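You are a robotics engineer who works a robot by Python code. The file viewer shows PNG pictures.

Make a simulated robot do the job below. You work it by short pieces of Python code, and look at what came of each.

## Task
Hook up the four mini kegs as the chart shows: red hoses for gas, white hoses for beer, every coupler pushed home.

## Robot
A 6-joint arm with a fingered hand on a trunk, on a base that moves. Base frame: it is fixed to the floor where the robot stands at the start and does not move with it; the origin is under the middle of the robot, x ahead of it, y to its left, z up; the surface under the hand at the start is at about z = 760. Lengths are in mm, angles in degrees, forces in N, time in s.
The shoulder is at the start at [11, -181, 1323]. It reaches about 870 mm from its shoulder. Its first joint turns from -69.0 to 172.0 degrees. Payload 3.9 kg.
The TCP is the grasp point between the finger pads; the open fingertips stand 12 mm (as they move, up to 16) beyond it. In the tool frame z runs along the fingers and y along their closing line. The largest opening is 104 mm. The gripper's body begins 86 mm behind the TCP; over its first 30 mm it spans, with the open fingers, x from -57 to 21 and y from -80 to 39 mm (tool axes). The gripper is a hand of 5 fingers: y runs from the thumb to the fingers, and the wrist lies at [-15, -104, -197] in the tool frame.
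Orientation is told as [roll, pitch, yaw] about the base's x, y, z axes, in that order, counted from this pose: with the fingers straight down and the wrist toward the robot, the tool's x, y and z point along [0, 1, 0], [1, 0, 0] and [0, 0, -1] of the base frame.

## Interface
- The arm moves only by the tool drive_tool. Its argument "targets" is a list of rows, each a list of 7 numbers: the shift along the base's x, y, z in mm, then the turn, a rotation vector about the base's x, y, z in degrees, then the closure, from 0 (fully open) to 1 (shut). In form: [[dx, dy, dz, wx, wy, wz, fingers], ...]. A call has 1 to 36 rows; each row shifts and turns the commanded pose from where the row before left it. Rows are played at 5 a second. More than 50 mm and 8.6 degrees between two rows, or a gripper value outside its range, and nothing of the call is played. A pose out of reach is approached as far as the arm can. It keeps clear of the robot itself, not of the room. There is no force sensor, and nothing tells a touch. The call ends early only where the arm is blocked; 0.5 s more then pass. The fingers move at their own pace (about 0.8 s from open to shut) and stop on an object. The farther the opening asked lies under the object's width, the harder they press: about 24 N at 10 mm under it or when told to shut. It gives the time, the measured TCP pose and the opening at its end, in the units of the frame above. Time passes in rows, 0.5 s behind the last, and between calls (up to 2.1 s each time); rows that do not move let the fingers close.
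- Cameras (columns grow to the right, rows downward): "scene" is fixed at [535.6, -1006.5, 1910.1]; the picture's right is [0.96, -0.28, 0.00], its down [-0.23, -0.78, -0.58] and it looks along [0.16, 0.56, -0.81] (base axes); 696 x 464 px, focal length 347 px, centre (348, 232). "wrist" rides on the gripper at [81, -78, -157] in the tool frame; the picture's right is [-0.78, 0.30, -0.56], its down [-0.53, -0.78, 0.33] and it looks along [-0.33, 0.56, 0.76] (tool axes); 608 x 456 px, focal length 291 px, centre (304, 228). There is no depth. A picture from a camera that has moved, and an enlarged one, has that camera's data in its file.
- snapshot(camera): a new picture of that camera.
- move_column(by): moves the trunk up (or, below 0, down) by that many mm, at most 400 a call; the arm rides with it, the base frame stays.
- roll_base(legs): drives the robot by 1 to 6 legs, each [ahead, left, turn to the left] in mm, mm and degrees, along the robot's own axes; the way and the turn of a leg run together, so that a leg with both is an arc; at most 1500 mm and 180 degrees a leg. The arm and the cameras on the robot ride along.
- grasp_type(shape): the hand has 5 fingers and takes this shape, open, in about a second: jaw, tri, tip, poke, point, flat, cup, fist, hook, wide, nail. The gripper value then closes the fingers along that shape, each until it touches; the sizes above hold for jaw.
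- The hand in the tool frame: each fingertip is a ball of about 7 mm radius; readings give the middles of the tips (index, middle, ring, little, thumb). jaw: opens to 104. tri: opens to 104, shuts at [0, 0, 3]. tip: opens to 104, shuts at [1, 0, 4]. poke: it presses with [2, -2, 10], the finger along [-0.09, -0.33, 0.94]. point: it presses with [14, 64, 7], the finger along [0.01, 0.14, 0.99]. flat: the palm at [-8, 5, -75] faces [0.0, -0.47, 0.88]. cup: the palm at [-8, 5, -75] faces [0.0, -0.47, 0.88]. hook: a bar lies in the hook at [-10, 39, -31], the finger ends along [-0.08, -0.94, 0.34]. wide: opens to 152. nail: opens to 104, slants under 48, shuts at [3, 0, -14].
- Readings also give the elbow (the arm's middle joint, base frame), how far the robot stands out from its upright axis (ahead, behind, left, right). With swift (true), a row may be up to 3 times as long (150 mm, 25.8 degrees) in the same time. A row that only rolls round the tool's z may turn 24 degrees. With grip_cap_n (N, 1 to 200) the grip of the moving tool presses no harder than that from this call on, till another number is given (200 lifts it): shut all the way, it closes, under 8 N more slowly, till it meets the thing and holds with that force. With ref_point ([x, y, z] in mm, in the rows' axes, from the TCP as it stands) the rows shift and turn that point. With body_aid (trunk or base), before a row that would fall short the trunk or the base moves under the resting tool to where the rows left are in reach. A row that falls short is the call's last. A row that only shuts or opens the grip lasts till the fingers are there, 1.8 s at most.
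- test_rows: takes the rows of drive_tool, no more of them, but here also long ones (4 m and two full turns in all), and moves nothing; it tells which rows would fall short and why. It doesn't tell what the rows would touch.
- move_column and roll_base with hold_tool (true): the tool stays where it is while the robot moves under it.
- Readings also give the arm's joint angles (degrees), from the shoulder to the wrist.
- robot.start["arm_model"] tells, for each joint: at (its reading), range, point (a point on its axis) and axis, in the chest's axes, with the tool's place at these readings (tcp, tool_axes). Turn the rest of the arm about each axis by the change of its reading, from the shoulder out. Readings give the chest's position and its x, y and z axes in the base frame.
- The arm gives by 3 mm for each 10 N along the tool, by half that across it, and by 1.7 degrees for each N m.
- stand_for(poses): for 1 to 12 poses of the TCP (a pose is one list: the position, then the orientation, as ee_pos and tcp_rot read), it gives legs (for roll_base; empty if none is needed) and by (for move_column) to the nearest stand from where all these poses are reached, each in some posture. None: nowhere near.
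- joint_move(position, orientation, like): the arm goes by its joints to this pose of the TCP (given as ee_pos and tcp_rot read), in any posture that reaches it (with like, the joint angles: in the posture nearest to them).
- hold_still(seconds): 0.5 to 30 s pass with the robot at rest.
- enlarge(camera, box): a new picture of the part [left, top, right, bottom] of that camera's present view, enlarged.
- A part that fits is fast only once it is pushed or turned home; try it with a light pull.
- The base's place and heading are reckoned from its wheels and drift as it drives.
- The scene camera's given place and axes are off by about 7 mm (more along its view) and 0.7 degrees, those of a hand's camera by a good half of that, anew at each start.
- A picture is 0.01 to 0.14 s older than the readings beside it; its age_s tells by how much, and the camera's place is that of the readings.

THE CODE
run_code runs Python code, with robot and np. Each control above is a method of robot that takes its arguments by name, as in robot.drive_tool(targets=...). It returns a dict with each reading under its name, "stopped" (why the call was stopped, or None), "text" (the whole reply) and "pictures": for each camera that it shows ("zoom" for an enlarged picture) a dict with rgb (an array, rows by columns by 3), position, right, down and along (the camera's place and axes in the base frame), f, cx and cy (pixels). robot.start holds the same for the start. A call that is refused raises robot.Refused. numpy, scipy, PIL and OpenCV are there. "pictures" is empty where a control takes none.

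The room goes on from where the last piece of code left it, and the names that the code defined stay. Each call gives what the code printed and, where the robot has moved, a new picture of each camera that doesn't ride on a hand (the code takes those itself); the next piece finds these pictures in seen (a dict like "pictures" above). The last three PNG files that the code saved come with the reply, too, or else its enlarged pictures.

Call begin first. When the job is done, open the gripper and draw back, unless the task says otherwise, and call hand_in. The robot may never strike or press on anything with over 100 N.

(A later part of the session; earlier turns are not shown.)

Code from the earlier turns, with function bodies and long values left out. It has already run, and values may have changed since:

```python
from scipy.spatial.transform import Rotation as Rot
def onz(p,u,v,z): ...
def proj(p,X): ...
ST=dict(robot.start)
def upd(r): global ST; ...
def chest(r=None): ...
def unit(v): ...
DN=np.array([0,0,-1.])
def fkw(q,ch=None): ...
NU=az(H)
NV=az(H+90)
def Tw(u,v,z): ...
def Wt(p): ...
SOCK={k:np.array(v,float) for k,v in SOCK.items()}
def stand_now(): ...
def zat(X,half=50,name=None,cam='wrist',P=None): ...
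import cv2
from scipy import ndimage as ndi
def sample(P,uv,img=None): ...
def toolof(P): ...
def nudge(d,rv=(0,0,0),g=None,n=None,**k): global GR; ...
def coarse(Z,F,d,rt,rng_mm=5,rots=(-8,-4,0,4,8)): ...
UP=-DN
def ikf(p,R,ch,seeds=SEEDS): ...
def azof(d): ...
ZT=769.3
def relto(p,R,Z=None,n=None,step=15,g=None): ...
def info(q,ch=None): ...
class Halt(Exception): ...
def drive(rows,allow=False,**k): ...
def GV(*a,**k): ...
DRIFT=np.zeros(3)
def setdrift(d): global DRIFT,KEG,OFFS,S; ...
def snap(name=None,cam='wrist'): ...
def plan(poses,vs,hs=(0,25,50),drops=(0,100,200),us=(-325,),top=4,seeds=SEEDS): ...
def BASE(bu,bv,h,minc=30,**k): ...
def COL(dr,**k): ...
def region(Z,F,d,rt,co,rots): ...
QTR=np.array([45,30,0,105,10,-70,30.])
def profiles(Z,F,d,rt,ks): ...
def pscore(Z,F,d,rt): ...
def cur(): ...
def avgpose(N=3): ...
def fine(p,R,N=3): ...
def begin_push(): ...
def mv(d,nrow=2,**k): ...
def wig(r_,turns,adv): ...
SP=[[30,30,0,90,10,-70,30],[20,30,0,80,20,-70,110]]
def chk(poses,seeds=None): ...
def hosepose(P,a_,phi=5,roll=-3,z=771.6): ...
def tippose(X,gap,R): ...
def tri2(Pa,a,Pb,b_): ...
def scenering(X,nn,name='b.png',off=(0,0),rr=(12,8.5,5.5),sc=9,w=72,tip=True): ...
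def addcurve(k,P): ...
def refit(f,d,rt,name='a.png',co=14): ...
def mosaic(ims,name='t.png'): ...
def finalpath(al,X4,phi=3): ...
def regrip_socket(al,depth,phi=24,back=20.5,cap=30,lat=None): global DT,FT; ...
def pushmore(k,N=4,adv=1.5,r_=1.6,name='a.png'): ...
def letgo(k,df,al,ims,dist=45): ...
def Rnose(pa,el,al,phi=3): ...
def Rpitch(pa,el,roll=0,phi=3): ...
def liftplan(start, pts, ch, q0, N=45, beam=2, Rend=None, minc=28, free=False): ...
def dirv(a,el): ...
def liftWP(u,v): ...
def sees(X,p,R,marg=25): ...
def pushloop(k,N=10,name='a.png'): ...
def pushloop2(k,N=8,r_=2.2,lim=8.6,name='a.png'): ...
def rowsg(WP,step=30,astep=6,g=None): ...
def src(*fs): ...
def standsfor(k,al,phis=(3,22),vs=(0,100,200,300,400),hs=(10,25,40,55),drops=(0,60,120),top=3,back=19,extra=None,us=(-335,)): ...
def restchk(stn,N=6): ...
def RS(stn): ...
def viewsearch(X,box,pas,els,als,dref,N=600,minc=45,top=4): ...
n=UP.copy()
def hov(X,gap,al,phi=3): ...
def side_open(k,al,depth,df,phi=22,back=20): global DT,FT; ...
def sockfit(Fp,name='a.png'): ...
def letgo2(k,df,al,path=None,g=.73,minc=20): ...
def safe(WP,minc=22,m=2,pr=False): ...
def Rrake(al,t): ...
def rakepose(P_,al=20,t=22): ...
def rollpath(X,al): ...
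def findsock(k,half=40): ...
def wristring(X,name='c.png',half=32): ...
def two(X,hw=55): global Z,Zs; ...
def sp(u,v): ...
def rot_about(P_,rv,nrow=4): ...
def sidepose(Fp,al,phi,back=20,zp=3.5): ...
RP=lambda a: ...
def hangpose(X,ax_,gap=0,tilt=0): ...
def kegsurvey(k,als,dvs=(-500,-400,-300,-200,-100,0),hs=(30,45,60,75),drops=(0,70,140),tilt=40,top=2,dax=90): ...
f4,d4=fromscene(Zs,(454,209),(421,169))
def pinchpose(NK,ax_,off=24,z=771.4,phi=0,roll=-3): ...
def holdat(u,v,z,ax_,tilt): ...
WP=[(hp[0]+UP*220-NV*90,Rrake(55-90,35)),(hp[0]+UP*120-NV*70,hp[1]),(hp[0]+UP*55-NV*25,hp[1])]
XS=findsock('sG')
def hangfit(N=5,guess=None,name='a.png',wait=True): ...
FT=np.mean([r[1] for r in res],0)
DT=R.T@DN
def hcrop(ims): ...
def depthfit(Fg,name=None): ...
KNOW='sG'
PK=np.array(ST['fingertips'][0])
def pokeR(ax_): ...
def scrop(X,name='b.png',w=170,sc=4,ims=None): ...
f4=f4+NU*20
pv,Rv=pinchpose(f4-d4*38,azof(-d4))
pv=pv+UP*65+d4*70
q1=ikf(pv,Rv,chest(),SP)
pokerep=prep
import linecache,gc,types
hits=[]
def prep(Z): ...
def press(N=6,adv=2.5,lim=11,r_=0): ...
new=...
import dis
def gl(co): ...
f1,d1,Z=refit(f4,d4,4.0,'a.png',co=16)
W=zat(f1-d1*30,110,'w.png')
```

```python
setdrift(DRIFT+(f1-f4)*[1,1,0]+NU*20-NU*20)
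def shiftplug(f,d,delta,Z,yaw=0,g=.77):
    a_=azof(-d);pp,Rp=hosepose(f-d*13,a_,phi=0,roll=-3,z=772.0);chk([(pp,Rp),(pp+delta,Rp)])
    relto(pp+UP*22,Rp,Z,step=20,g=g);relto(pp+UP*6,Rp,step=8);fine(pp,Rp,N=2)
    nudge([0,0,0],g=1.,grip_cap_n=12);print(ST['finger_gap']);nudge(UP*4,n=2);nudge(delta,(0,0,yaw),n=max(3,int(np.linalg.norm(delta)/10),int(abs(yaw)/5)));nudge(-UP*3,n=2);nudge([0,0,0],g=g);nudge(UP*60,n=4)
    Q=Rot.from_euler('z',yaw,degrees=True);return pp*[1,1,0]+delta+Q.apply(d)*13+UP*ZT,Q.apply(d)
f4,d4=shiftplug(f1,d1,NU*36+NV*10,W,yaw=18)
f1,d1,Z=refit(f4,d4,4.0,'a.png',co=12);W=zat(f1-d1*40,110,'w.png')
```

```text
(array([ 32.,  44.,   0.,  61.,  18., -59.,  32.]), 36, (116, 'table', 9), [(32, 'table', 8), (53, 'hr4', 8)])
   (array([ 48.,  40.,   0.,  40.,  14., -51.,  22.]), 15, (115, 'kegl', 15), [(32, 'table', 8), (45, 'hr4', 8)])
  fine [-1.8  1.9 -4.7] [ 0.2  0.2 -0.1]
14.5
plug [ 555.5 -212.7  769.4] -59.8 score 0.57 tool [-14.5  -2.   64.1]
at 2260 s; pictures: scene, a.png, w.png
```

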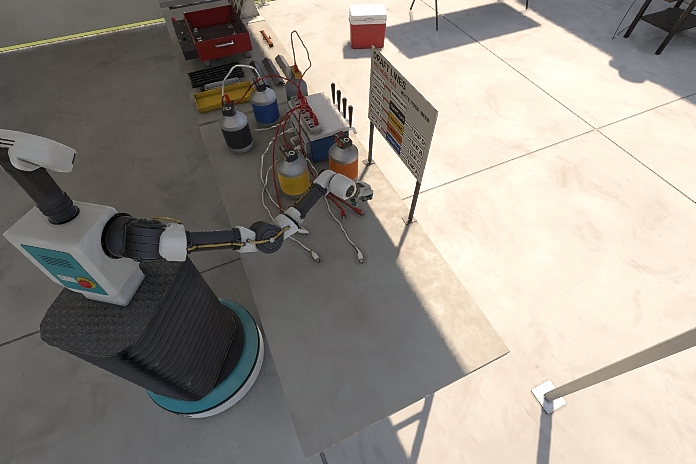

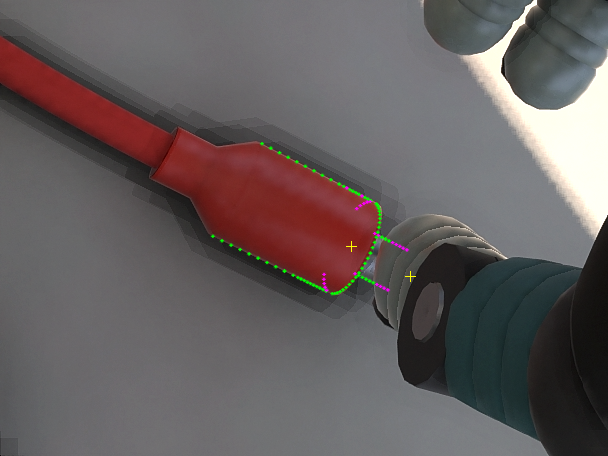

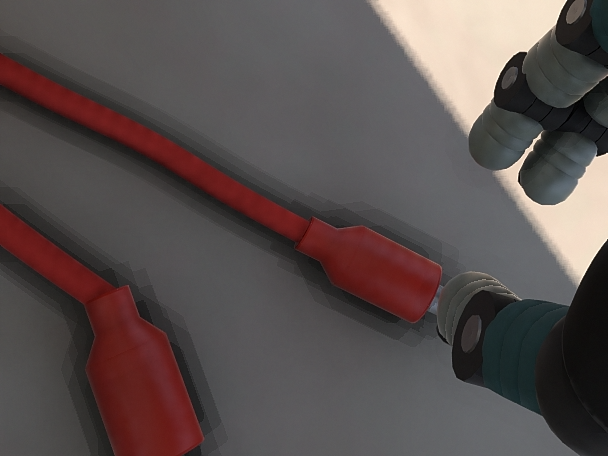

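```python
def hosepinch(W,pts,off=24,zs=(769,767.5,766),g=.82,lift=75,ax_=None):
    hp_=[onz(W,u,v,z) for (u,v),z in zip(pts,zs)];a_=azof(hp_[2]-hp_[0]) if ax_ is None else ax_;print([Wt(h).round(1) for h in hp_],a_)
    c=hp_[0]+unit((hp_[1]-hp_[0])*[1,1,0])*off;pp,Rp=hosepose(c,a_,phi=0,roll=-3,z=771.0);chk([(pp,Rp)])
    relto(pp+UP*22,Rp,W,step=20,g=g);relto(pp+UP*7,Rp,step=8);ims=[];holdc(ims);fine(pp,Rp,N=3)
    nudge([0,0,0],g=1.,grip_cap_n=14);nudge([0,0,4.5],n=4);nudge([0,0,0],g=1.,grip_cap_n=20,n=2);holdc(ims);print(ST['fingertips'])
    nudge([0,0,lift],n=8);holdc(ims);mosaic(ims,'a.png');print(ST['fingertips'])
def holdc(ims,half=80):
    Z=zat(cur()[0],half);im=np.asarray(Z['rgb']).astype(np.float32);im=np.clip(im*min(2.5,240/np.percentile(im,97)),0,255).astype(np.uint8);ims.append(cv2.resize(im,(456,342),interpolation=cv2.INTER_AREA))
hosepinch(W,[(303,234),(215,182),(130,130)]);Zs=zat(cur()[0],70,'s.png',cam='scene')
```

```text
[array([ 535.2, -178.4,  769. ]), array([ 523.5, -153.5,  767.5]), array([ 513.2, -130.5,  766. ])] 114.7
   (array([ 45.,  39.,   0.,  47.,  23., -53.,  10.]), 22, (93, 'kegl', 15), [(31, 'table', 8), (32, 'hr4', 8)])
  fine [ 1.1 -0.1 -8.2] [ 0.1  0.2 -0. ]
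[[6.2, 2.4, 4.0], [-10.8, 2.7, 4.0], [-25.1, -3.5, -65.0], [-37.1, -6.4, -71.4], [-0.8, -7.7, 3.9]]
[[7.1, -2.9, 2.2], [-8.1, 2.5, 3.2], [-25.1, -5.5, -60.3], [-36.3, -7.3, -66.6], [-1.3, 3.3, 1.8]]
at 2271 s; pictures: scene, a.png, s.png
```

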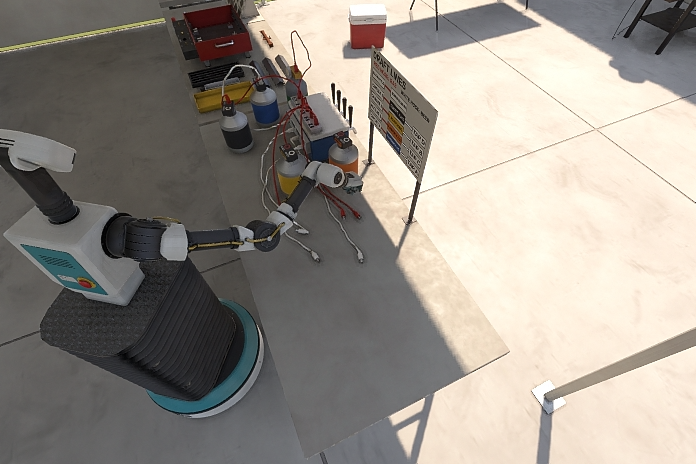

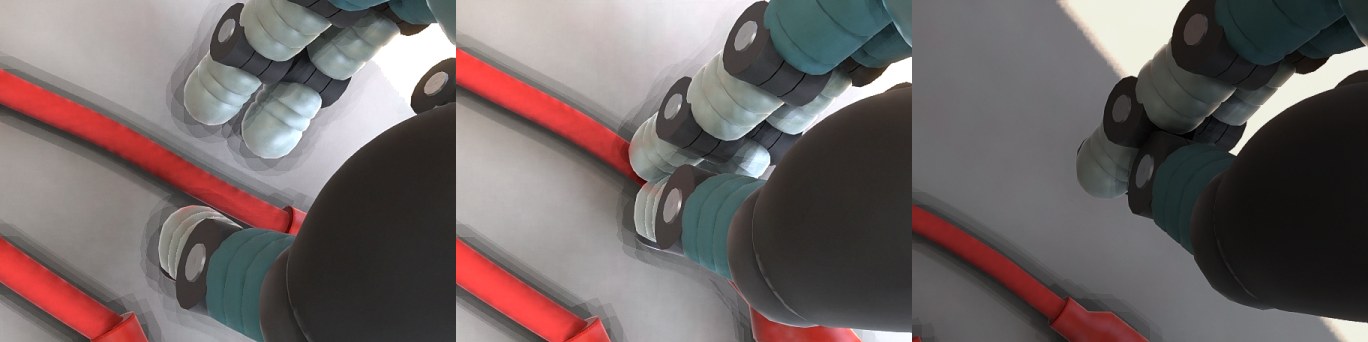

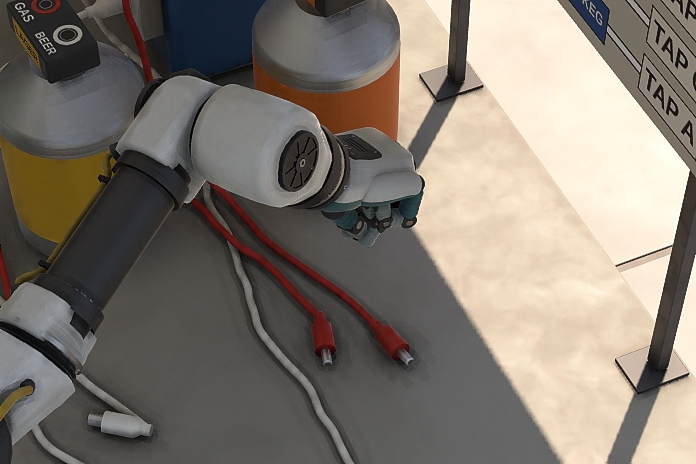

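```python
p,R=cur();nudge(-R[:,0]*30-UP*15,g=.8,n=3);f1,d1,Z=refit(f1,d1,4.0,'a.png',co=12);W=zat(f1-d1*40,110,'w.png');print(proj(W,f1-d1*39))
```

```text
plug [ 534.2 -215.   769.4] -75.9 score 0.49 tool [-26.9 -18.9  65.9]
[304.9 236.3]
at 2275 s; pictures: scene, a.png, w.png
```

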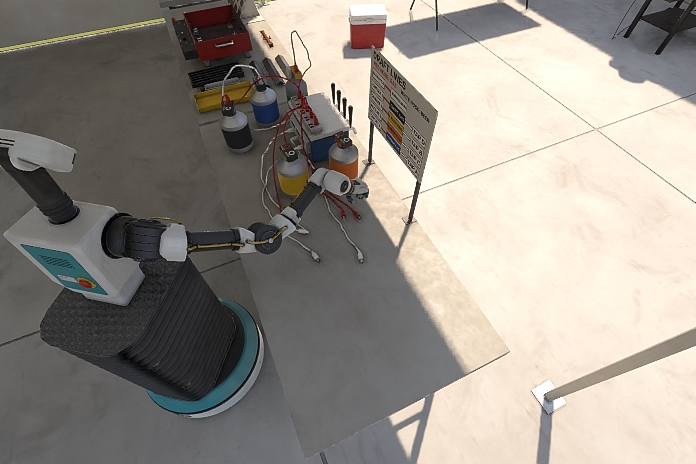

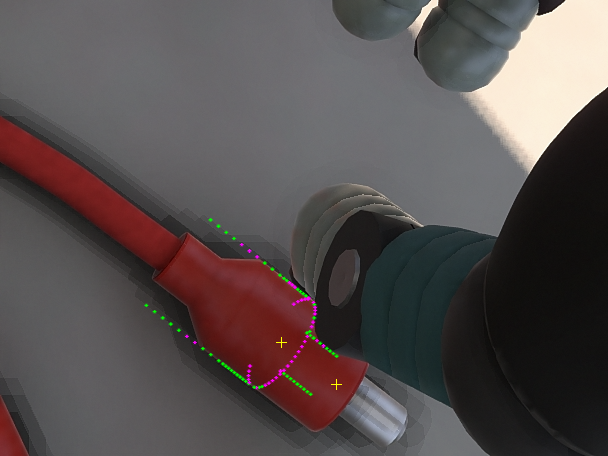

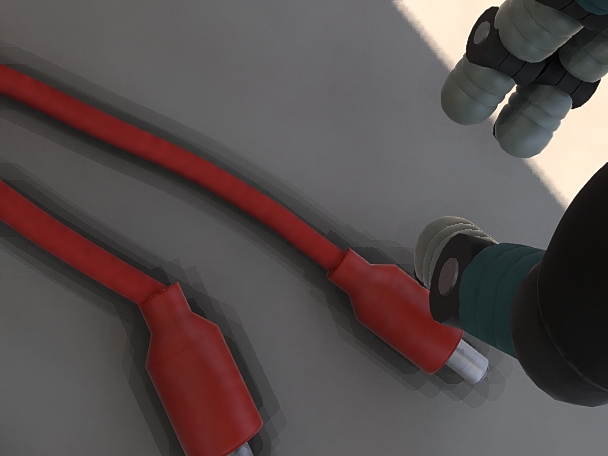

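```python
def hosepinch(W,pts,off=19,zs=(769.3,768,767),g=.83,z=770.4,ax_=None,side=0,roll=-3):
    hp_=[onz(W,u,v,z_) for (u,v),z_ in zip(pts,zs)];a_=azof(hp_[2]-hp_[0]) if ax_ is None else ax_;print([Wt(h).round(1) for h in hp_],a_)
    c=hp_[0]+unit((hp_[1]-hp_[0])*[1,1,0])*off;pp,Rp=hosepose(c,a_,phi=0,roll=roll,z=z);pp=pp+Rp[:,1]*[1,1,0]*side;chk([(pp,Rp)])
    relto(pp+UP*22,Rp,W,step=20,g=g);relto(pp+UP*5,Rp,step=8);ims=[];fine(pp,Rp,N=3);print('z',avgpose(2)[0][2]);holdc(ims,55)
    nudge([0,0,0],g=1.,grip_cap_n=12);print(ST['fingertips']);holdc(ims,55);nudge([0,0,6],n=6);holdc(ims,55);print(ST['fingertips']);mosaic(ims,'a.png')
hosepinch(W,[(340,263),(285,222),(232,189)])
```

```text
[array([ 527.9, -189.6,  769.3]), array([ 523.2, -170.7,  768. ]), array([ 517.7, -154.5,  767. ])] 106.3
   (array([ 43.,  39.,   0.,  49.,  17., -55.,  21.]), 24, (92, 'kegl', 15), [(31, 'hr4', 8), (31, 'table', 8)])
  fine [ 0.7 -0.1 -4.2] [-0.1  0.2 -0.2]
z 773.4164253264231
[[10.1, 4.2, 5.3], [-9.2, 6.2, 4.7], [-24.5, -6.5, -57.0], [-36.4, -7.5, -63.3], [0.3, -10.3, 3.5]]
[[8.8, 4.1, 4.2], [-9.2, 5.8, 5.4], [-24.8, -4.9, -65.6], [-37.8, -4.8, -70.9], [-0.1, -9.5, 4.9]]
at 2283 s; pictures: scene, a.png
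```

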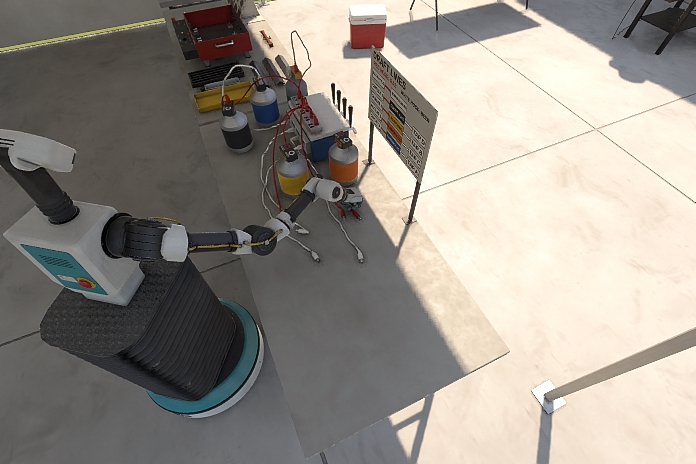

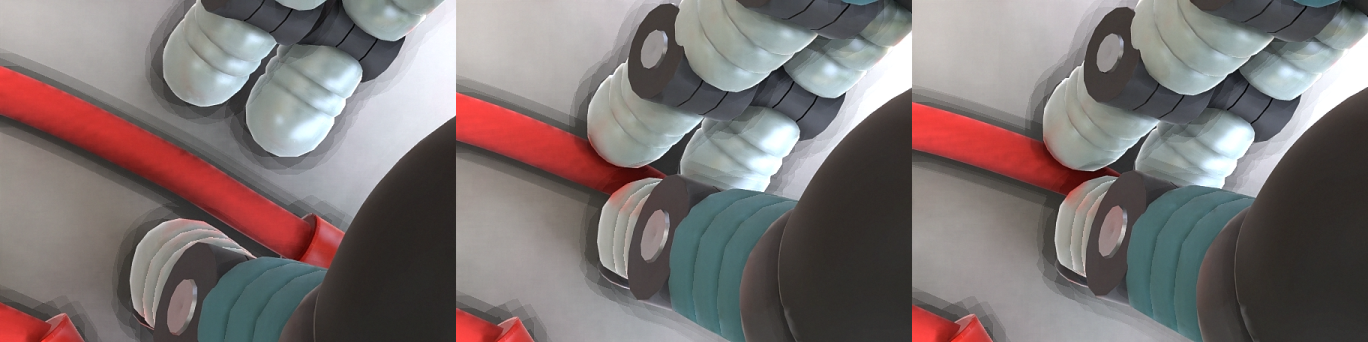

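```python
ims=[];nudge([0,0,25],n=5);holdc(ims,55);nudge([0,0,45],n=6);holdc(ims,55);print(ST['fingertips']);nudge([0,0,0],n=15);holdc(ims,55);print(ST['fingertips']);mosaic(ims,'a.png');scrop(cur()[0]-UP*15,w=150)
```

```text
[[9.4, 1.3, 3.6], [-8.8, 5.0, 4.8], [-24.8, -4.9, -65.6], [-37.8, -4.8, -70.9], [-0.1, -9.5, 4.9]]
[[9.4, 1.3, 3.6], [-8.8, 5.0, 4.8], [-24.8, -4.9, -65.6], [-37.8, -4.8, -70.9], [-0.1, -9.5, 4.9]]
at 2291 s; pictures: scene, a.png, b.png
```

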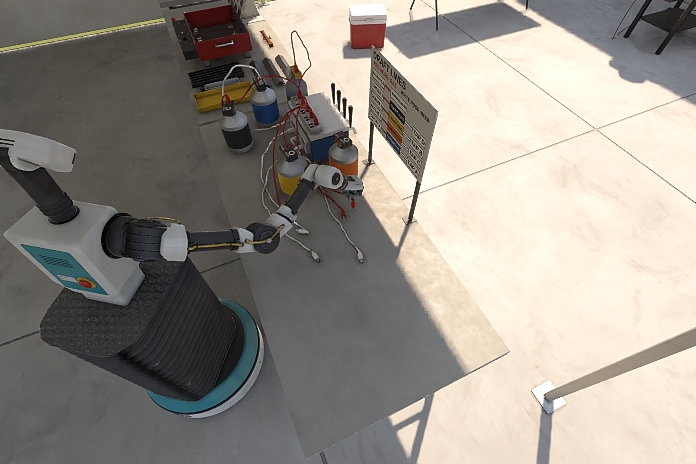

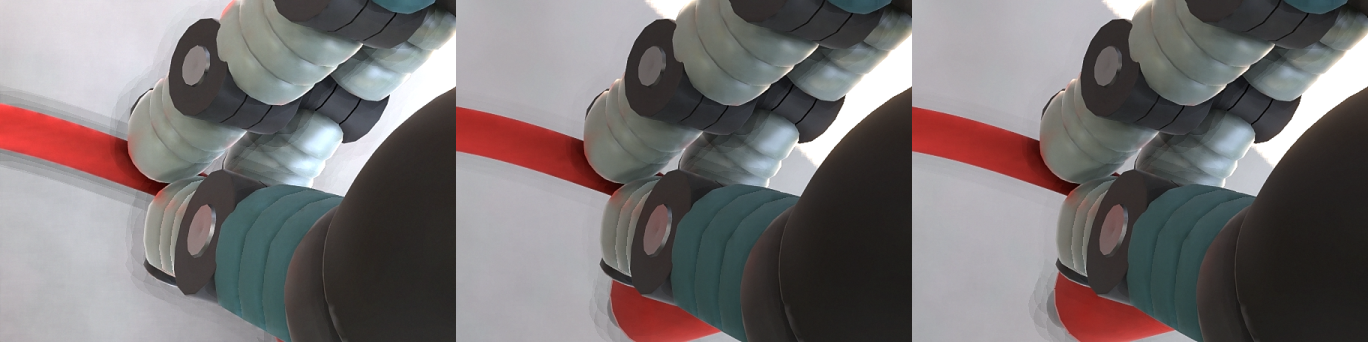

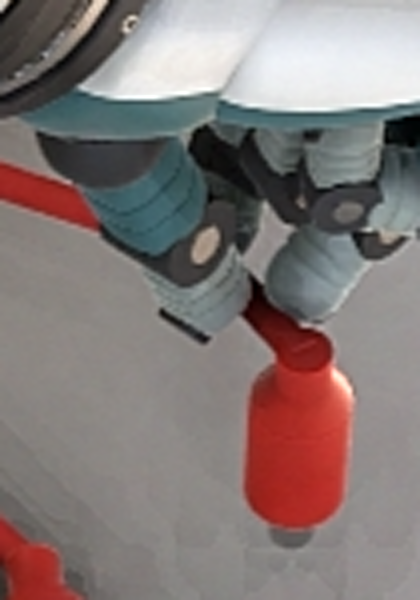

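```python
X=SOCK['lG'];print(Wt(X),stand_now())
def pokepose(X,ax_,h=44): Rk=pokeR(ax_);return X+UP*(h+7)-Rk@PK,Rk
for ax_ in (100,75,55):
    hp=hangpose(X,ax_,0,25);print(ax_)
    o=plan([holdat(470,-150,1080,100,25),(hp[0]+UP*55-NV*25,hp[1]),hp,pokepose(X,ax_+5)],(-300,-200,-100,0),hs=(45,58,70),drops=(20,70,120),us=(-325,-400),seeds=SP,top=3)
```

```text
[354.5  58.1 986. ] (-320, -299, 57.8, 170.0)
100
   (24.5, 25, (191, 'kegl', 15), (-400, 0, 45, 20), [[17, 62, 73, 32, -40, 31], [25, 33, 99, -2, -71, 36], [24, 26, 92, -9, -63, 37], [21, 36, 94, 10, -64, 36]])
   (23.5, 24, (190, 'kegl', 15), (-400, -200, 58, 70), [[20, 63, 80, 18, -56, 48], [44, 22, 84, -19, -77, 36], [41, 19, 77, -24, -69, 41], [38, 27, 83, -6, -72, 39]])
   (22.0, 22, (188, 'kegl', 15), (-400, -200, 58, 20), [[18, 57, 76, 13, -51, 48], [38, 22, 80, -21, -70, 41], [37, 18, 71, -27, -62, 46], [34, 25, 78, -8, -65, 41]])
75
   (18.3, 18, (181, 'kegl', 15), (-400, 0, 45, 20), [[17, 62, 73, 32, -40, 31], [36, 19, 84, -31, -80, 48], [34, 15, 76, -37, -73, 55], [29, 23, 87, -19, -76, 52]])
   (15.7, 16, (183, 'kegl', 15), (-400, 0, 45, 70), [[17, 69, 77, 37, -44, 33], [42, 20, 87, -30, -85, 43], [39, 16, 81, -34, -79, 49], [34, 25, 91, -16, -83, 48]])
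   (14.9, 15, (181, 'kegl', 15), (-400, -200, 58, 120), [[24, 68, 84, 24, -61, 47], [61, 15, 65, -44, -87, 50], [58, 13, 58, -46, -81, 58], [52, 18, 73, -31, -86, 53]])
55
   (13.4, 13, (178, 'kegs', 15), (-400, 0, 45, 70), [[17, 69, 77, 37, -44, 33], [51, 15, 69, -47, -91, 58], [49, 12, 62, -50, -86, 65], [42, 17, 78, -36, -89, 61]])
   (12.5, 12, (177, 'kegl', 15), (-400, 0, 45, 20), [[17, 62, 73, 32, -40, 31], [46, 14, 65, -47, -87, 64], [45, 11, 57, -51, -81, 72], [37, 16, 74, -37, -84, 66]])
   (2.8, 3, (176, 'kegs', 15), (-400, 0, 45, 120), [[18, 76, 80, 43, -46, 35], [57, 16, 71, -47, -94, 52], [54, 13, 67, -49, -90, 59], [48, 18, 82, -35, -95, 55]])
at 2291 s; pictures: none, as the robot has not moved
```

```python
LW=[holdat(505,-170,930,105,22),holdat(480,-160,1080,100,32)];safe(LW);drive(rowsg(LW,step=25,astep=5));print(ST['fingertips'][:2],ST['fingertips'][4])
RS((-395,-20,46,40));setdrift(DRIFT-NU*9);X=SOCK['lG'];print(ST['fingertips'][:2],ST['fingertips'][4])
hp=hangpose(X,72,0,30);WP=[holdat(420,-90,1120,90,35),(hp[0]+UP*60-NV*25,hp[1])];safe(WP);drive(rowsg(WP,step=20,astep=5));print(ST['fingertips'][:2],ST['fingertips'][4])
Zs=zat(Tw(400,60,950),85,'s.png',cam='scene');W=snap('w.png')
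```

```text
path: arm (130, 'kegl', 15) hand (102, 'kega', 15) score 35
[[9.4, 1.3, 3.6], [-8.8, 5.0, 4.8]] [-0.1, -9.5, 4.9]
no ik at [-350. -187.   58.   40.]
Traceback (most recent call last):
  File "code546", line 2, in <module>
    RS((-395,-20,46,40));setdrift(DRIFT-NU*9);X=SOCK['lG'];print(ST['fingertips'][:2],ST['fingertips'][4])
    ~~^^^^^^^^^^^^^^^^^^
  File "code452", line 15, in RS
    if not restchk(stn): raise Halt('restand path')
                         ^^^^^^^^^^^^^^^^^^^^^^^^^^
Halt: restand path
at 2296 s; pictures: scene
```

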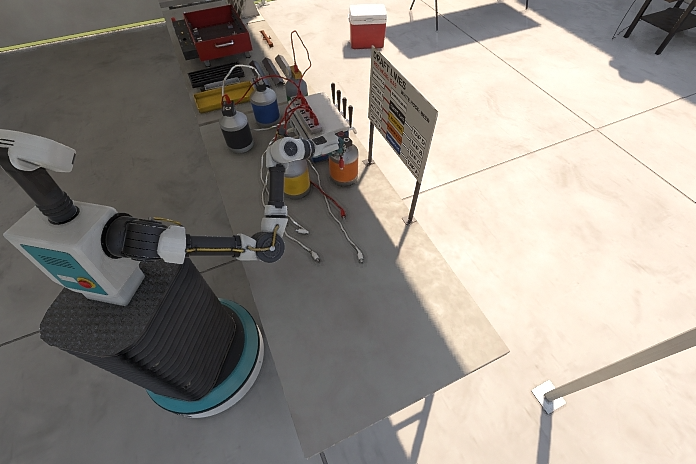

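```python
COL(40,hold_tool=True);WP=[holdat(400,-30,1130,88,35)];safe(WP);drive(rowsg(WP,step=20,astep=5));print(ST['fingertips'][:2],ST['fingertips'][4])
RS((-395,-20,46,40));setdrift(DRIFT-NU*9);X=SOCK['lG'];print(ST['fingertips'][:2],ST['fingertips'][4])
hp=hangpose(X,72,0,30);WP=[(hp[0]+UP*60-NV*25,hp[1])];safe(WP);drive(rowsg(WP,step=20,astep=5));print(ST['fingertips'][:2],ST['fingertips'][4])
Zs=zat(Tw(400,60,950),85,'s.png',cam='scene');W=snap('w.png')
```

```text
stand (-320, -299, 57.8, 40.0) None
path: arm (179, 'kegl', 15) hand (141, 'kegl', 8) score 14
[[9.7, 0.3, 2.7], [-8.8, 5.0, 4.8]] [-0.1, -9.5, 4.9]
no ik at [-380.  -76.   58.   40.]
Traceback (most recent call last):
  File "code547", line 2, in <module>
    RS((-395,-20,46,40));setdrift(DRIFT-NU*9);X=SOCK['lG'];print(ST['fingertips'][:2],ST['fingertips'][4])
    ~~^^^^^^^^^^^^^^^^^^
  File "code452", line 15, in RS
    if not restchk(stn): raise Halt('restand path')
                         ^^^^^^^^^^^^^^^^^^^^^^^^^^
Halt: restand path
at 2302 s; pictures: scene
```

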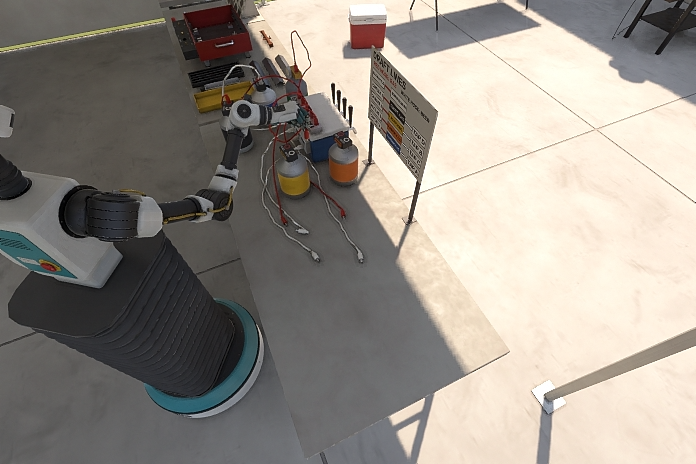

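```python
RS((-350,-190,46,40));RS((-395,-20,46,40));setdrift(DRIFT-NU*9);X=SOCK['lG'];print(ST['fingertips'][:2],ST['fingertips'][4])
hp=hangpose(X,72,0,30);WP=[(hp[0]+UP*60-NV*25,hp[1])];safe(WP);drive(rowsg(WP,step=20,astep=5));print(ST['fingertips'][:2],ST['fingertips'][4])
Zs=zat(Tw(400,60,950),85,'s.png',cam='scene');W=snap('w.png')
```

```text
restand path clearance (202, 'kegl', 15) score 11
at new stand (array([ 41.,  10.,   0.,  84., -39., -68.,  41.]), 11, (140, 'kegl', 8))
stand (-350, -189, 46.6, 42.0) None
restand path clearance (202, 'kegl', 15) score 19
at new stand (array([ 24.,  41.,   0.,  96., -11., -68.,  49.]), 42, (140, 'kegl', 8))
stand (-400, -13, 46.6, 42.0) None
[[7.4, 0.7, 3.0], [-8.8, 5.0, 4.8]] [-0.1, -9.5, 4.9]
path: arm (200, 'kegl', 15) hand (115, 'kegl', 8) score 21
[[8.0, -1.7, 2.7], [-8.8, 5.0, 4.8]] [-0.1, -9.5, 4.9]
at 2315 s; pictures: scene, s.png, w.png
```

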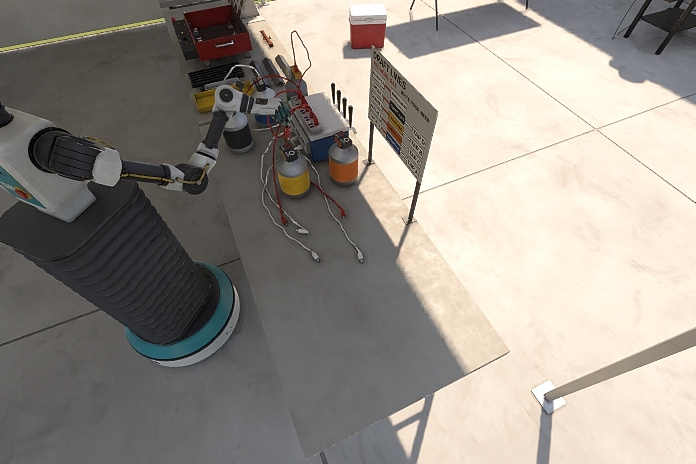

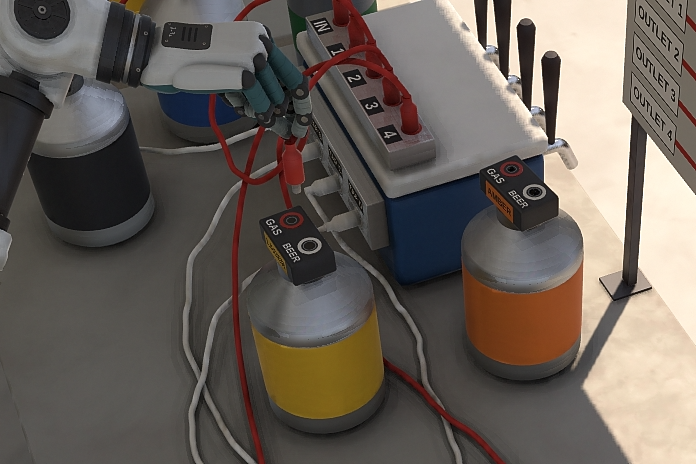

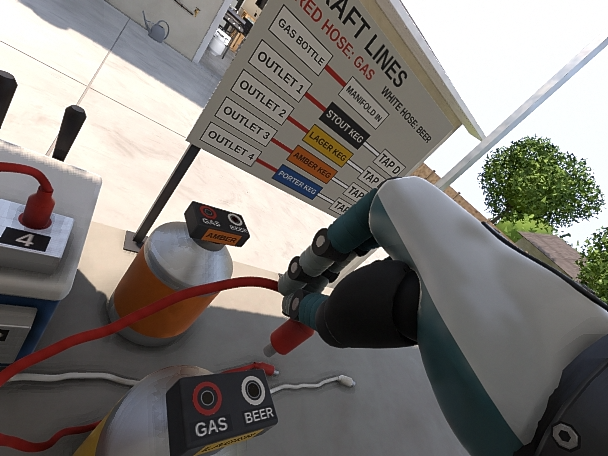

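```python
def hang_approach(k,guess=None):
    global XS,FT,DT,KNOW
    KNOW=k;XS=findsock(k,half=34);nudge([0,0,0],n=10)
    res=hangfit(3,guess=guess,name='t.png');good=[r for r in res if r[0]>.5]
    if not good: raise Halt('no hang fit')
    p,R=cur();FT=np.mean([r[1] for r in good],0);DT=R.T@DN;pt,_=tippose(XS,4,R);safe([(pt+UP*12,R),(pt,R)])
    relto(pt+UP*14,R,step=8);relto(pt+UP*3,R,step=4);fine(pt,R,N=3);nudge([0,0,0],n=8)
    Z=wristring(XS,'a.png',half=45);Zs=scenering(XS,n,'b.png');print(ST['fingertips'][0])
hang_approach('lG')
```

```text
socket lG [619.5 147.5 986.7] vs map [-11.9  -1.6   0.7] z-based [-11.5  -1.9   0. ] inl 1.0 elev 55
z-based [333.8  57.8 986. ] size [333.4  58.2 986.7] best [333.7  58.  986.3] inl 1.0
0.67 F tool [-21.9 -23.4  40.9] neck tool [-21.3  -5.    6.6] d [ 0. -0. -1.]
0.68 F tool [-22.4 -23.2  41.1] neck tool [-21.4  -4.9   6.7] d [ 0. -0. -1.]
0.67 F tool [-22.3 -23.3  41. ] neck tool [-21.5  -4.8   6.7] d [ 0. -0. -1.]
path: arm (181, 'kegl', 15) hand (68, 'kegl', 8) score 15
  fine [ 0.2 -1.2 -2.6] [-0.1 -0.1 -0.1]
px/mm u [-1.6 -8.7] v [-7.3 -0.9] z [ 5.4 -4.7]
px per mm: u [12.8 -3.9] v [-4.4 -8.3] z [ -2.1 -10.6]
[8.0, -1.7, 2.7]
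at 2330 s; pictures: scene, t.png, a.png, b.png
```

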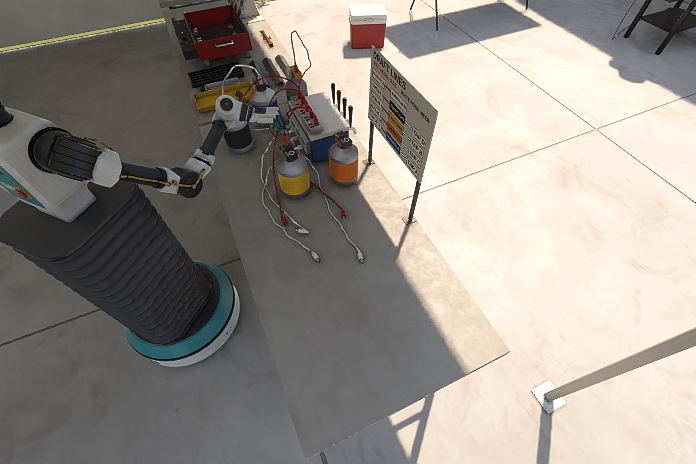

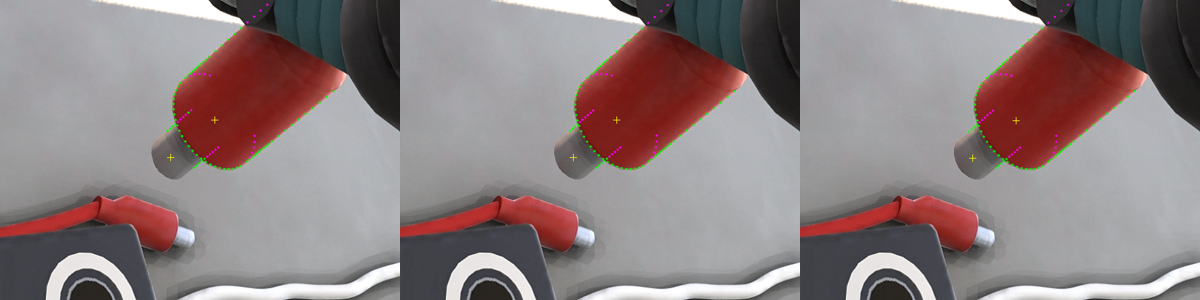

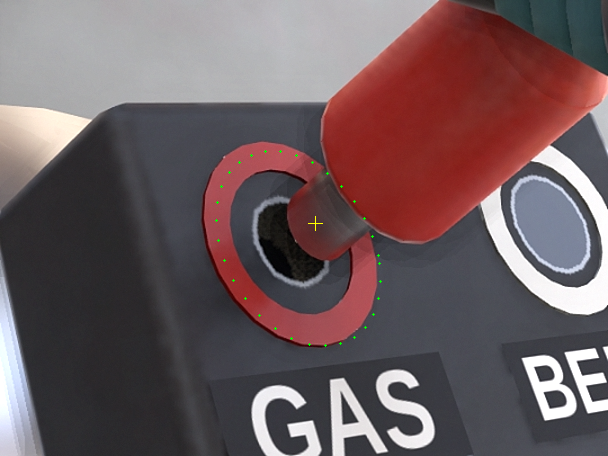

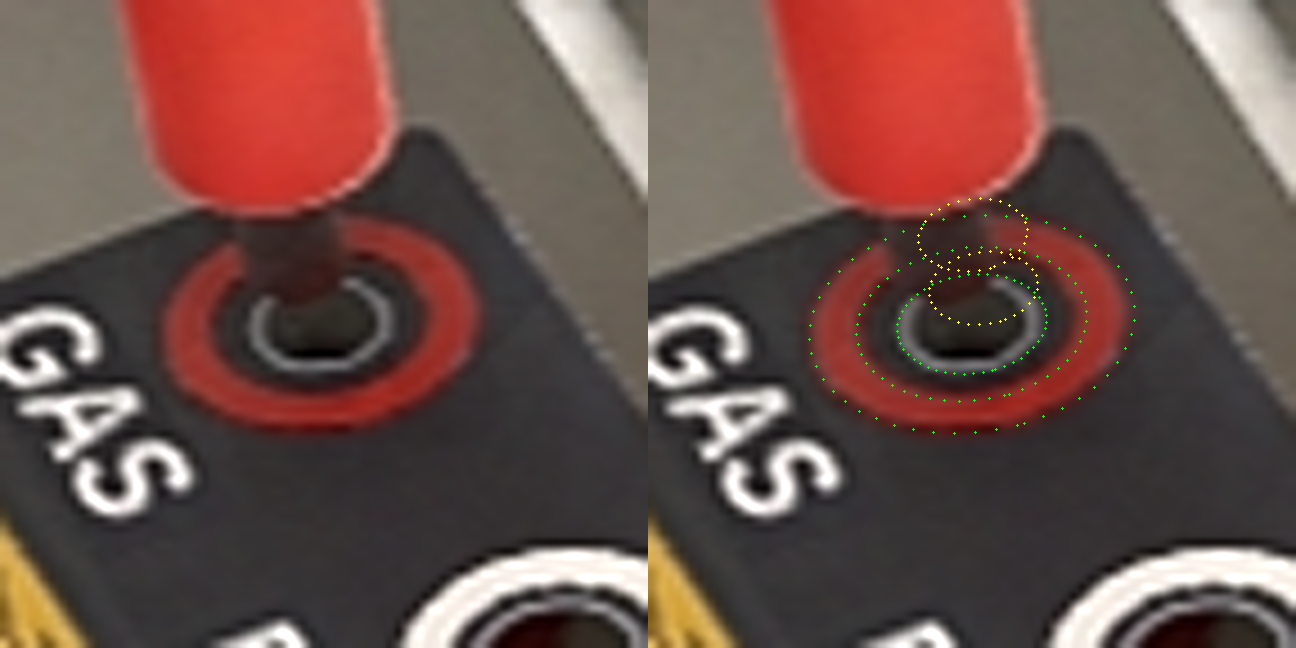

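```python
def hang_insert(corr,N=5):
    nudge(corr,n=2);nudge([0,0,0],n=3);ims=[]
    for dz in (4.5,4,3): nudge(-n*dz,n=4)
    hcrop(ims);begin_push()
    for i in range(N): wig(2.4,1,1.5);hcrop(ims)
    mosaic(ims,'a.png');scrop(XS+n*22,w=150);print(ST['fingertips'][:2],ST['fingertips'][4])
nudge(NU*.8-NV*.3,n=2);nudge([0,0,0],n=3);ims=[]
for dz in (4.5,4,3): nudge(-n*dz,n=4);hcrop(ims)
mosaic(ims,'a.png');scrop(XS+n*22,w=150)
```

```text
at 2335 s; pictures: scene, a.png, b.png
```

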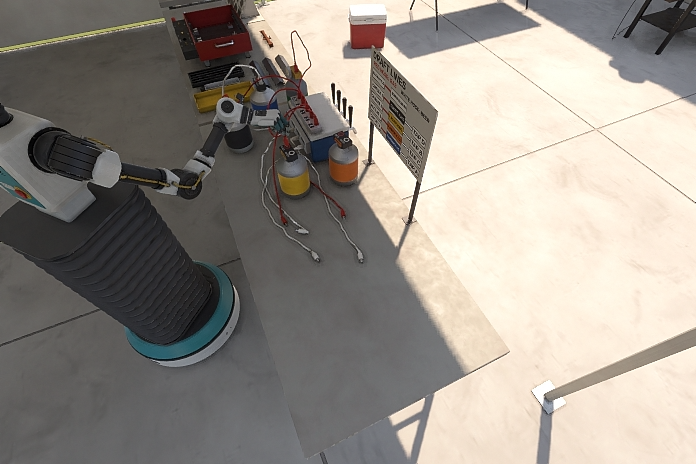

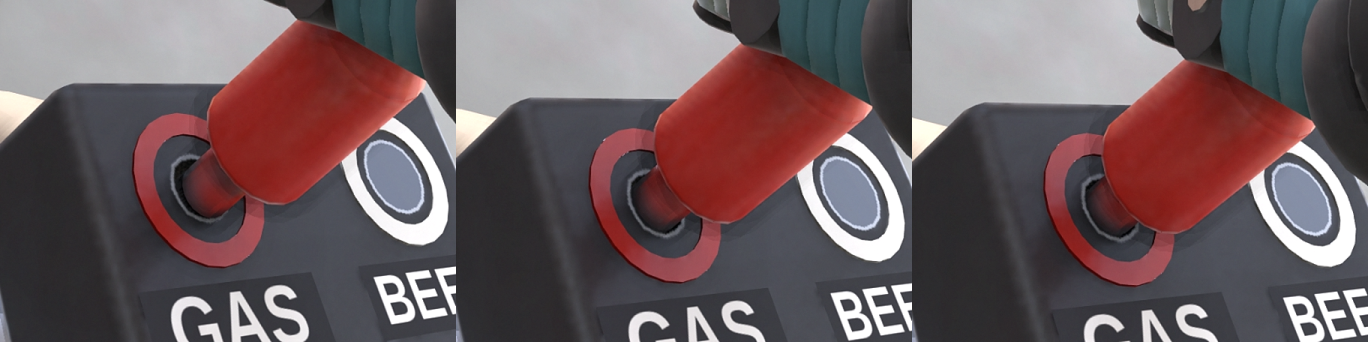

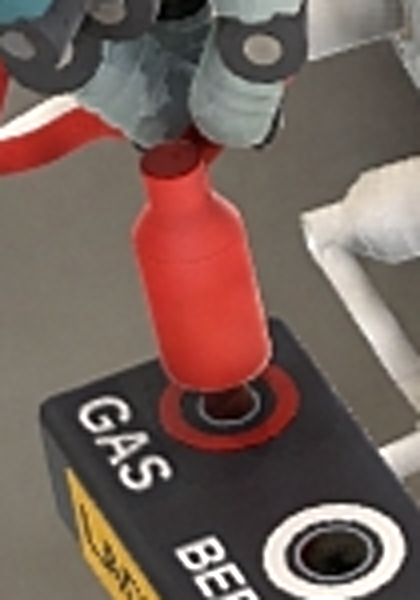

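```python
def hang_work(N=5,adv=1.5):
    ims=[];begin_push()
    for i in range(N): wig(2.4,1,adv);hcrop(ims)
    mosaic(ims,'a.png');scrop(XS+n*22,w=150);print(ST['fingertips'][:2],ST['fingertips'][4])
hang_work(5)
```

```text
[[8.6, -1.2, 3.2], [-7.9, 2.5, 3.2]] [-1.7, -0.2, 2.5]
at 2348 s; pictures: scene, a.png, b.png
```

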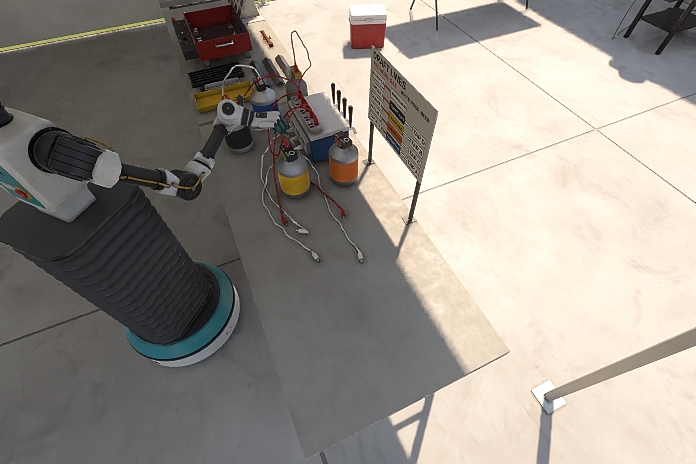

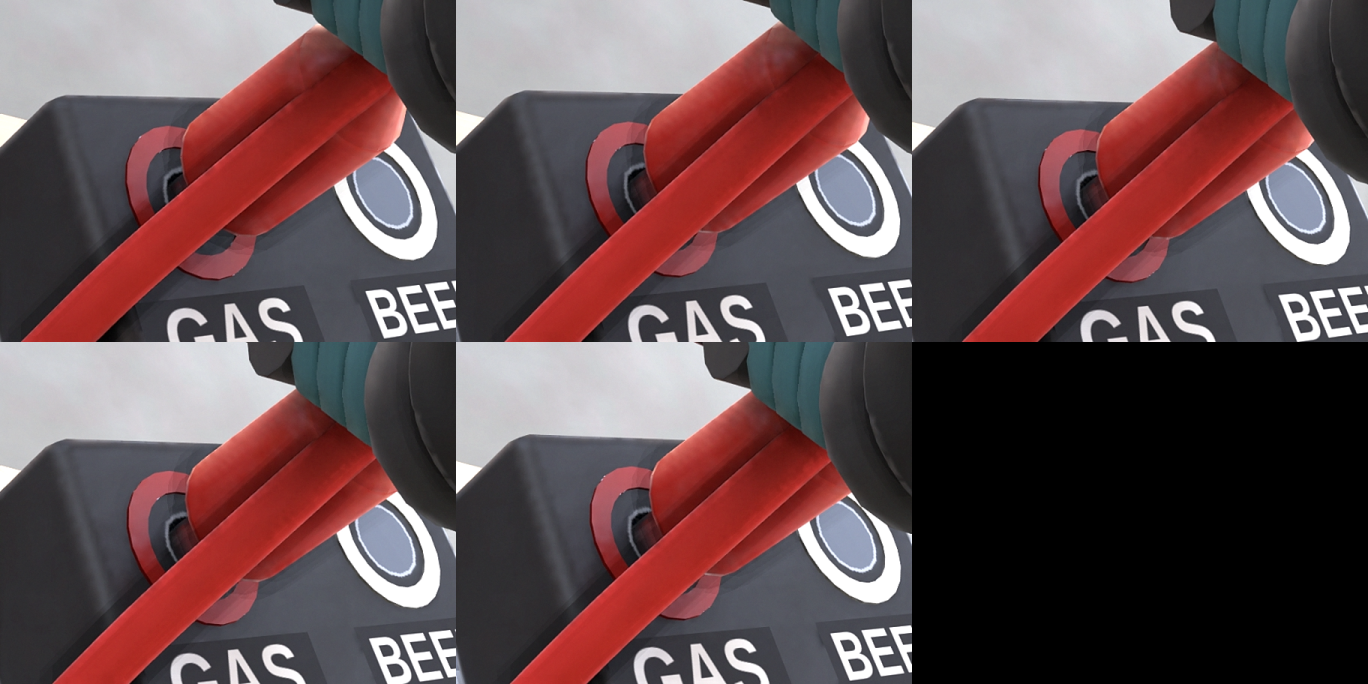

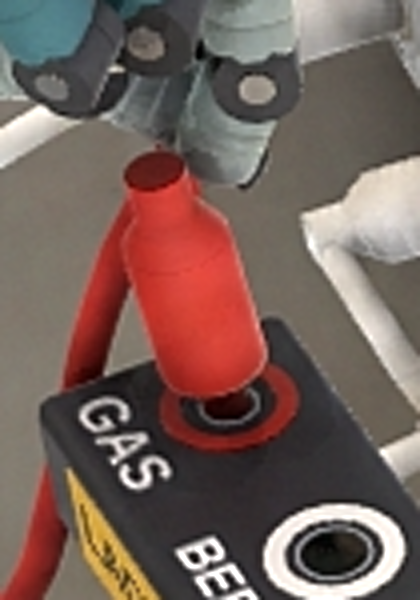

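```python
p,R=cur();nudge(R[:,0]*6+UP*4,n=2);nudge(n*42,n=4);GR=0.;r=upd(robot.grasp_type(shape='poke'));PK=np.array(ST['fingertips'][0])
Rk=pokeR(77);pk=XS+UP*(48+7+22)-Rk@PK;safe([(pk,Rk)]);relto(pk,Rk,step=10)
Z=zat(XS+n*28,60,'w.png');Zs=zat(XS+n*25,58,'s.png',cam='scene');print(proj(Z,XS+n*48),proj(Zs,XS),proj(Zs,XS+n*48))
```

```text
path: arm (204, 'kegl', 15) hand (92, 'kegl', 8) score 20
[373.3 159.2] [355.1 262.4] [344.2 204.7]
at 2356 s; pictures: scene, w.png, s.png
```

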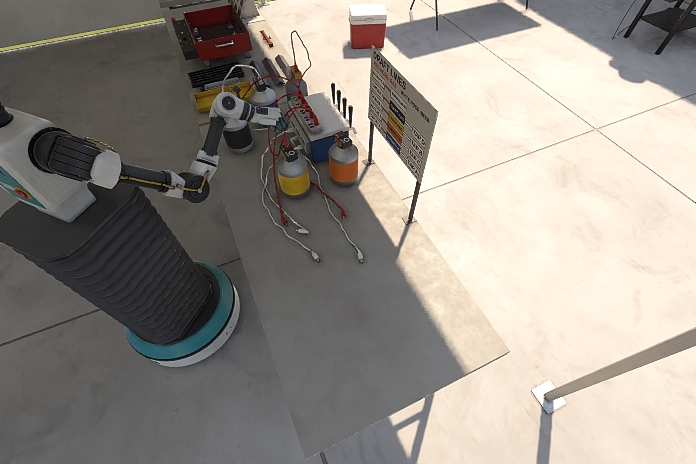

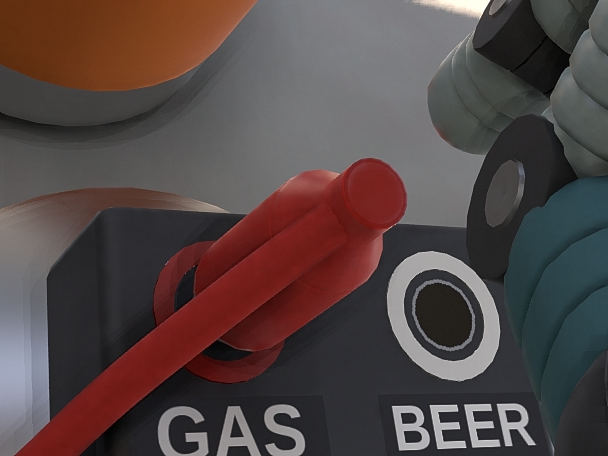

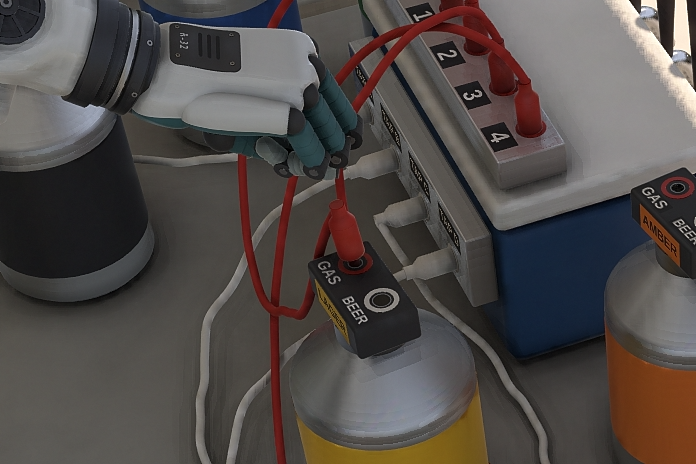

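```python
def topof(wuv,suv,wring,sring):
    T_,e=tri2(Z,wuv,Zs,suv);H_,e2=tri2(Z,wring,Zs,sring);print('top-ring',Wt(T_)-Wt(H_),'err',round(e,1),round(e2,1),'ring-XS',Wt(H_)-Wt(XS));return XS+(T_-H_)
TOP=topof((374,192),(337,204.5),(222,311),(354.8,262.4))
pk=TOP+UP*(7+4)-Rk@PK;relto(pk+UP*2,Rk,step=6);fine(pk,Rk,N=3);scrop(XS+n*35);Z=zat(XS+n*30,60,'w.png')
```

```text
top-ring [-4.3  0.5 49.1] err 1.2 1.0 ring-XS [-0.6 -0.  -0.1]
  fine [-0.7 -0.4 -3.2] [-0.1 -0.4 -0.2]
at 2359 s; pictures: scene, b.png, w.png
```

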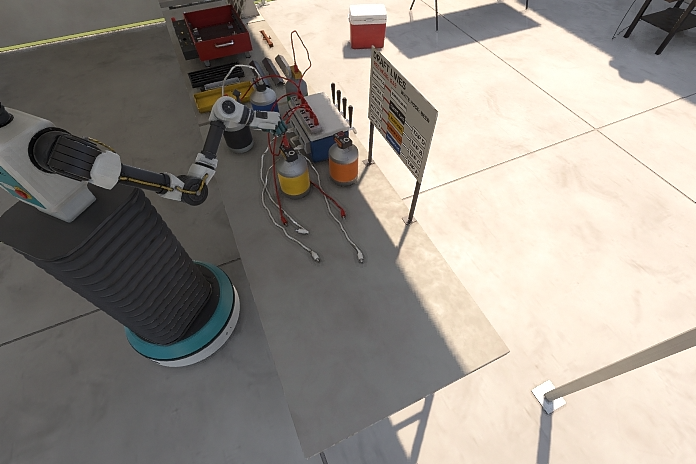

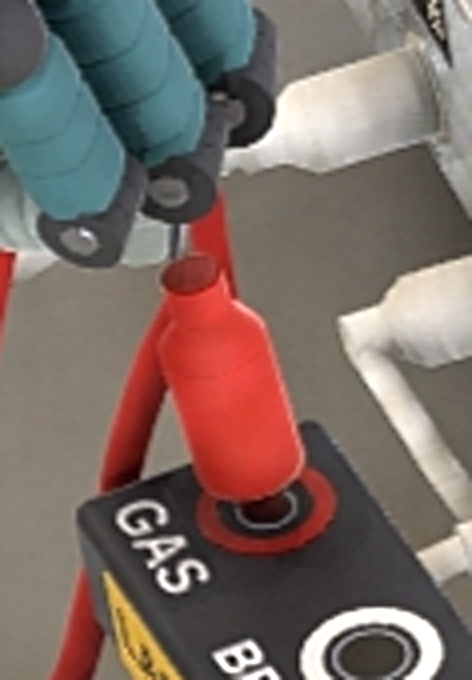

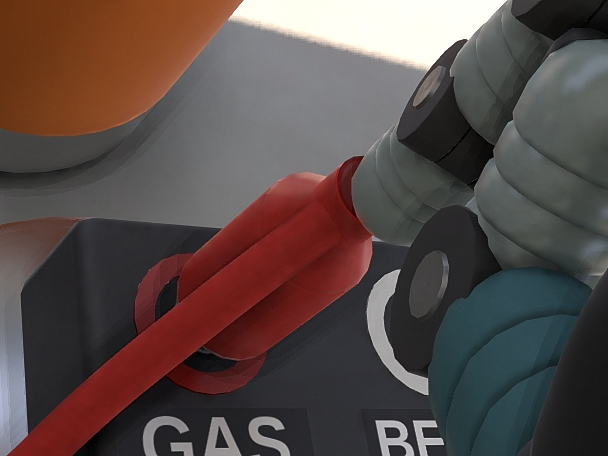

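```python
print(PK,ST['fingertips'][0]);p,R=toolof(Z);tipc=p+R@np.array(ST['fingertips'][0]);print(Wt(tipc)-Wt(TOP),proj(Z,tipc),proj(Z,TOP))
nudge(NU*3.8,n=2);scrop(XS+n*35);Z=zat(XS+n*30,60,'w.png');p,R=toolof(Z);tipc=p+R@np.array(ST['fingertips'][0]);print(Wt(tipc)-Wt(TOP),proj(Z,tipc),proj(Z,TOP))
```

```text
[1.7 6.6 5.2] [2.1, 0.2, 3.3]
[-6.8  2.7 11.9] [404.6 187.3] [370.2 192. ]
[-1.9  2.5 11.4] [404.6 162. ] [373.2 196.4]
at 2360 s; pictures: scene, b.png, w.png
```

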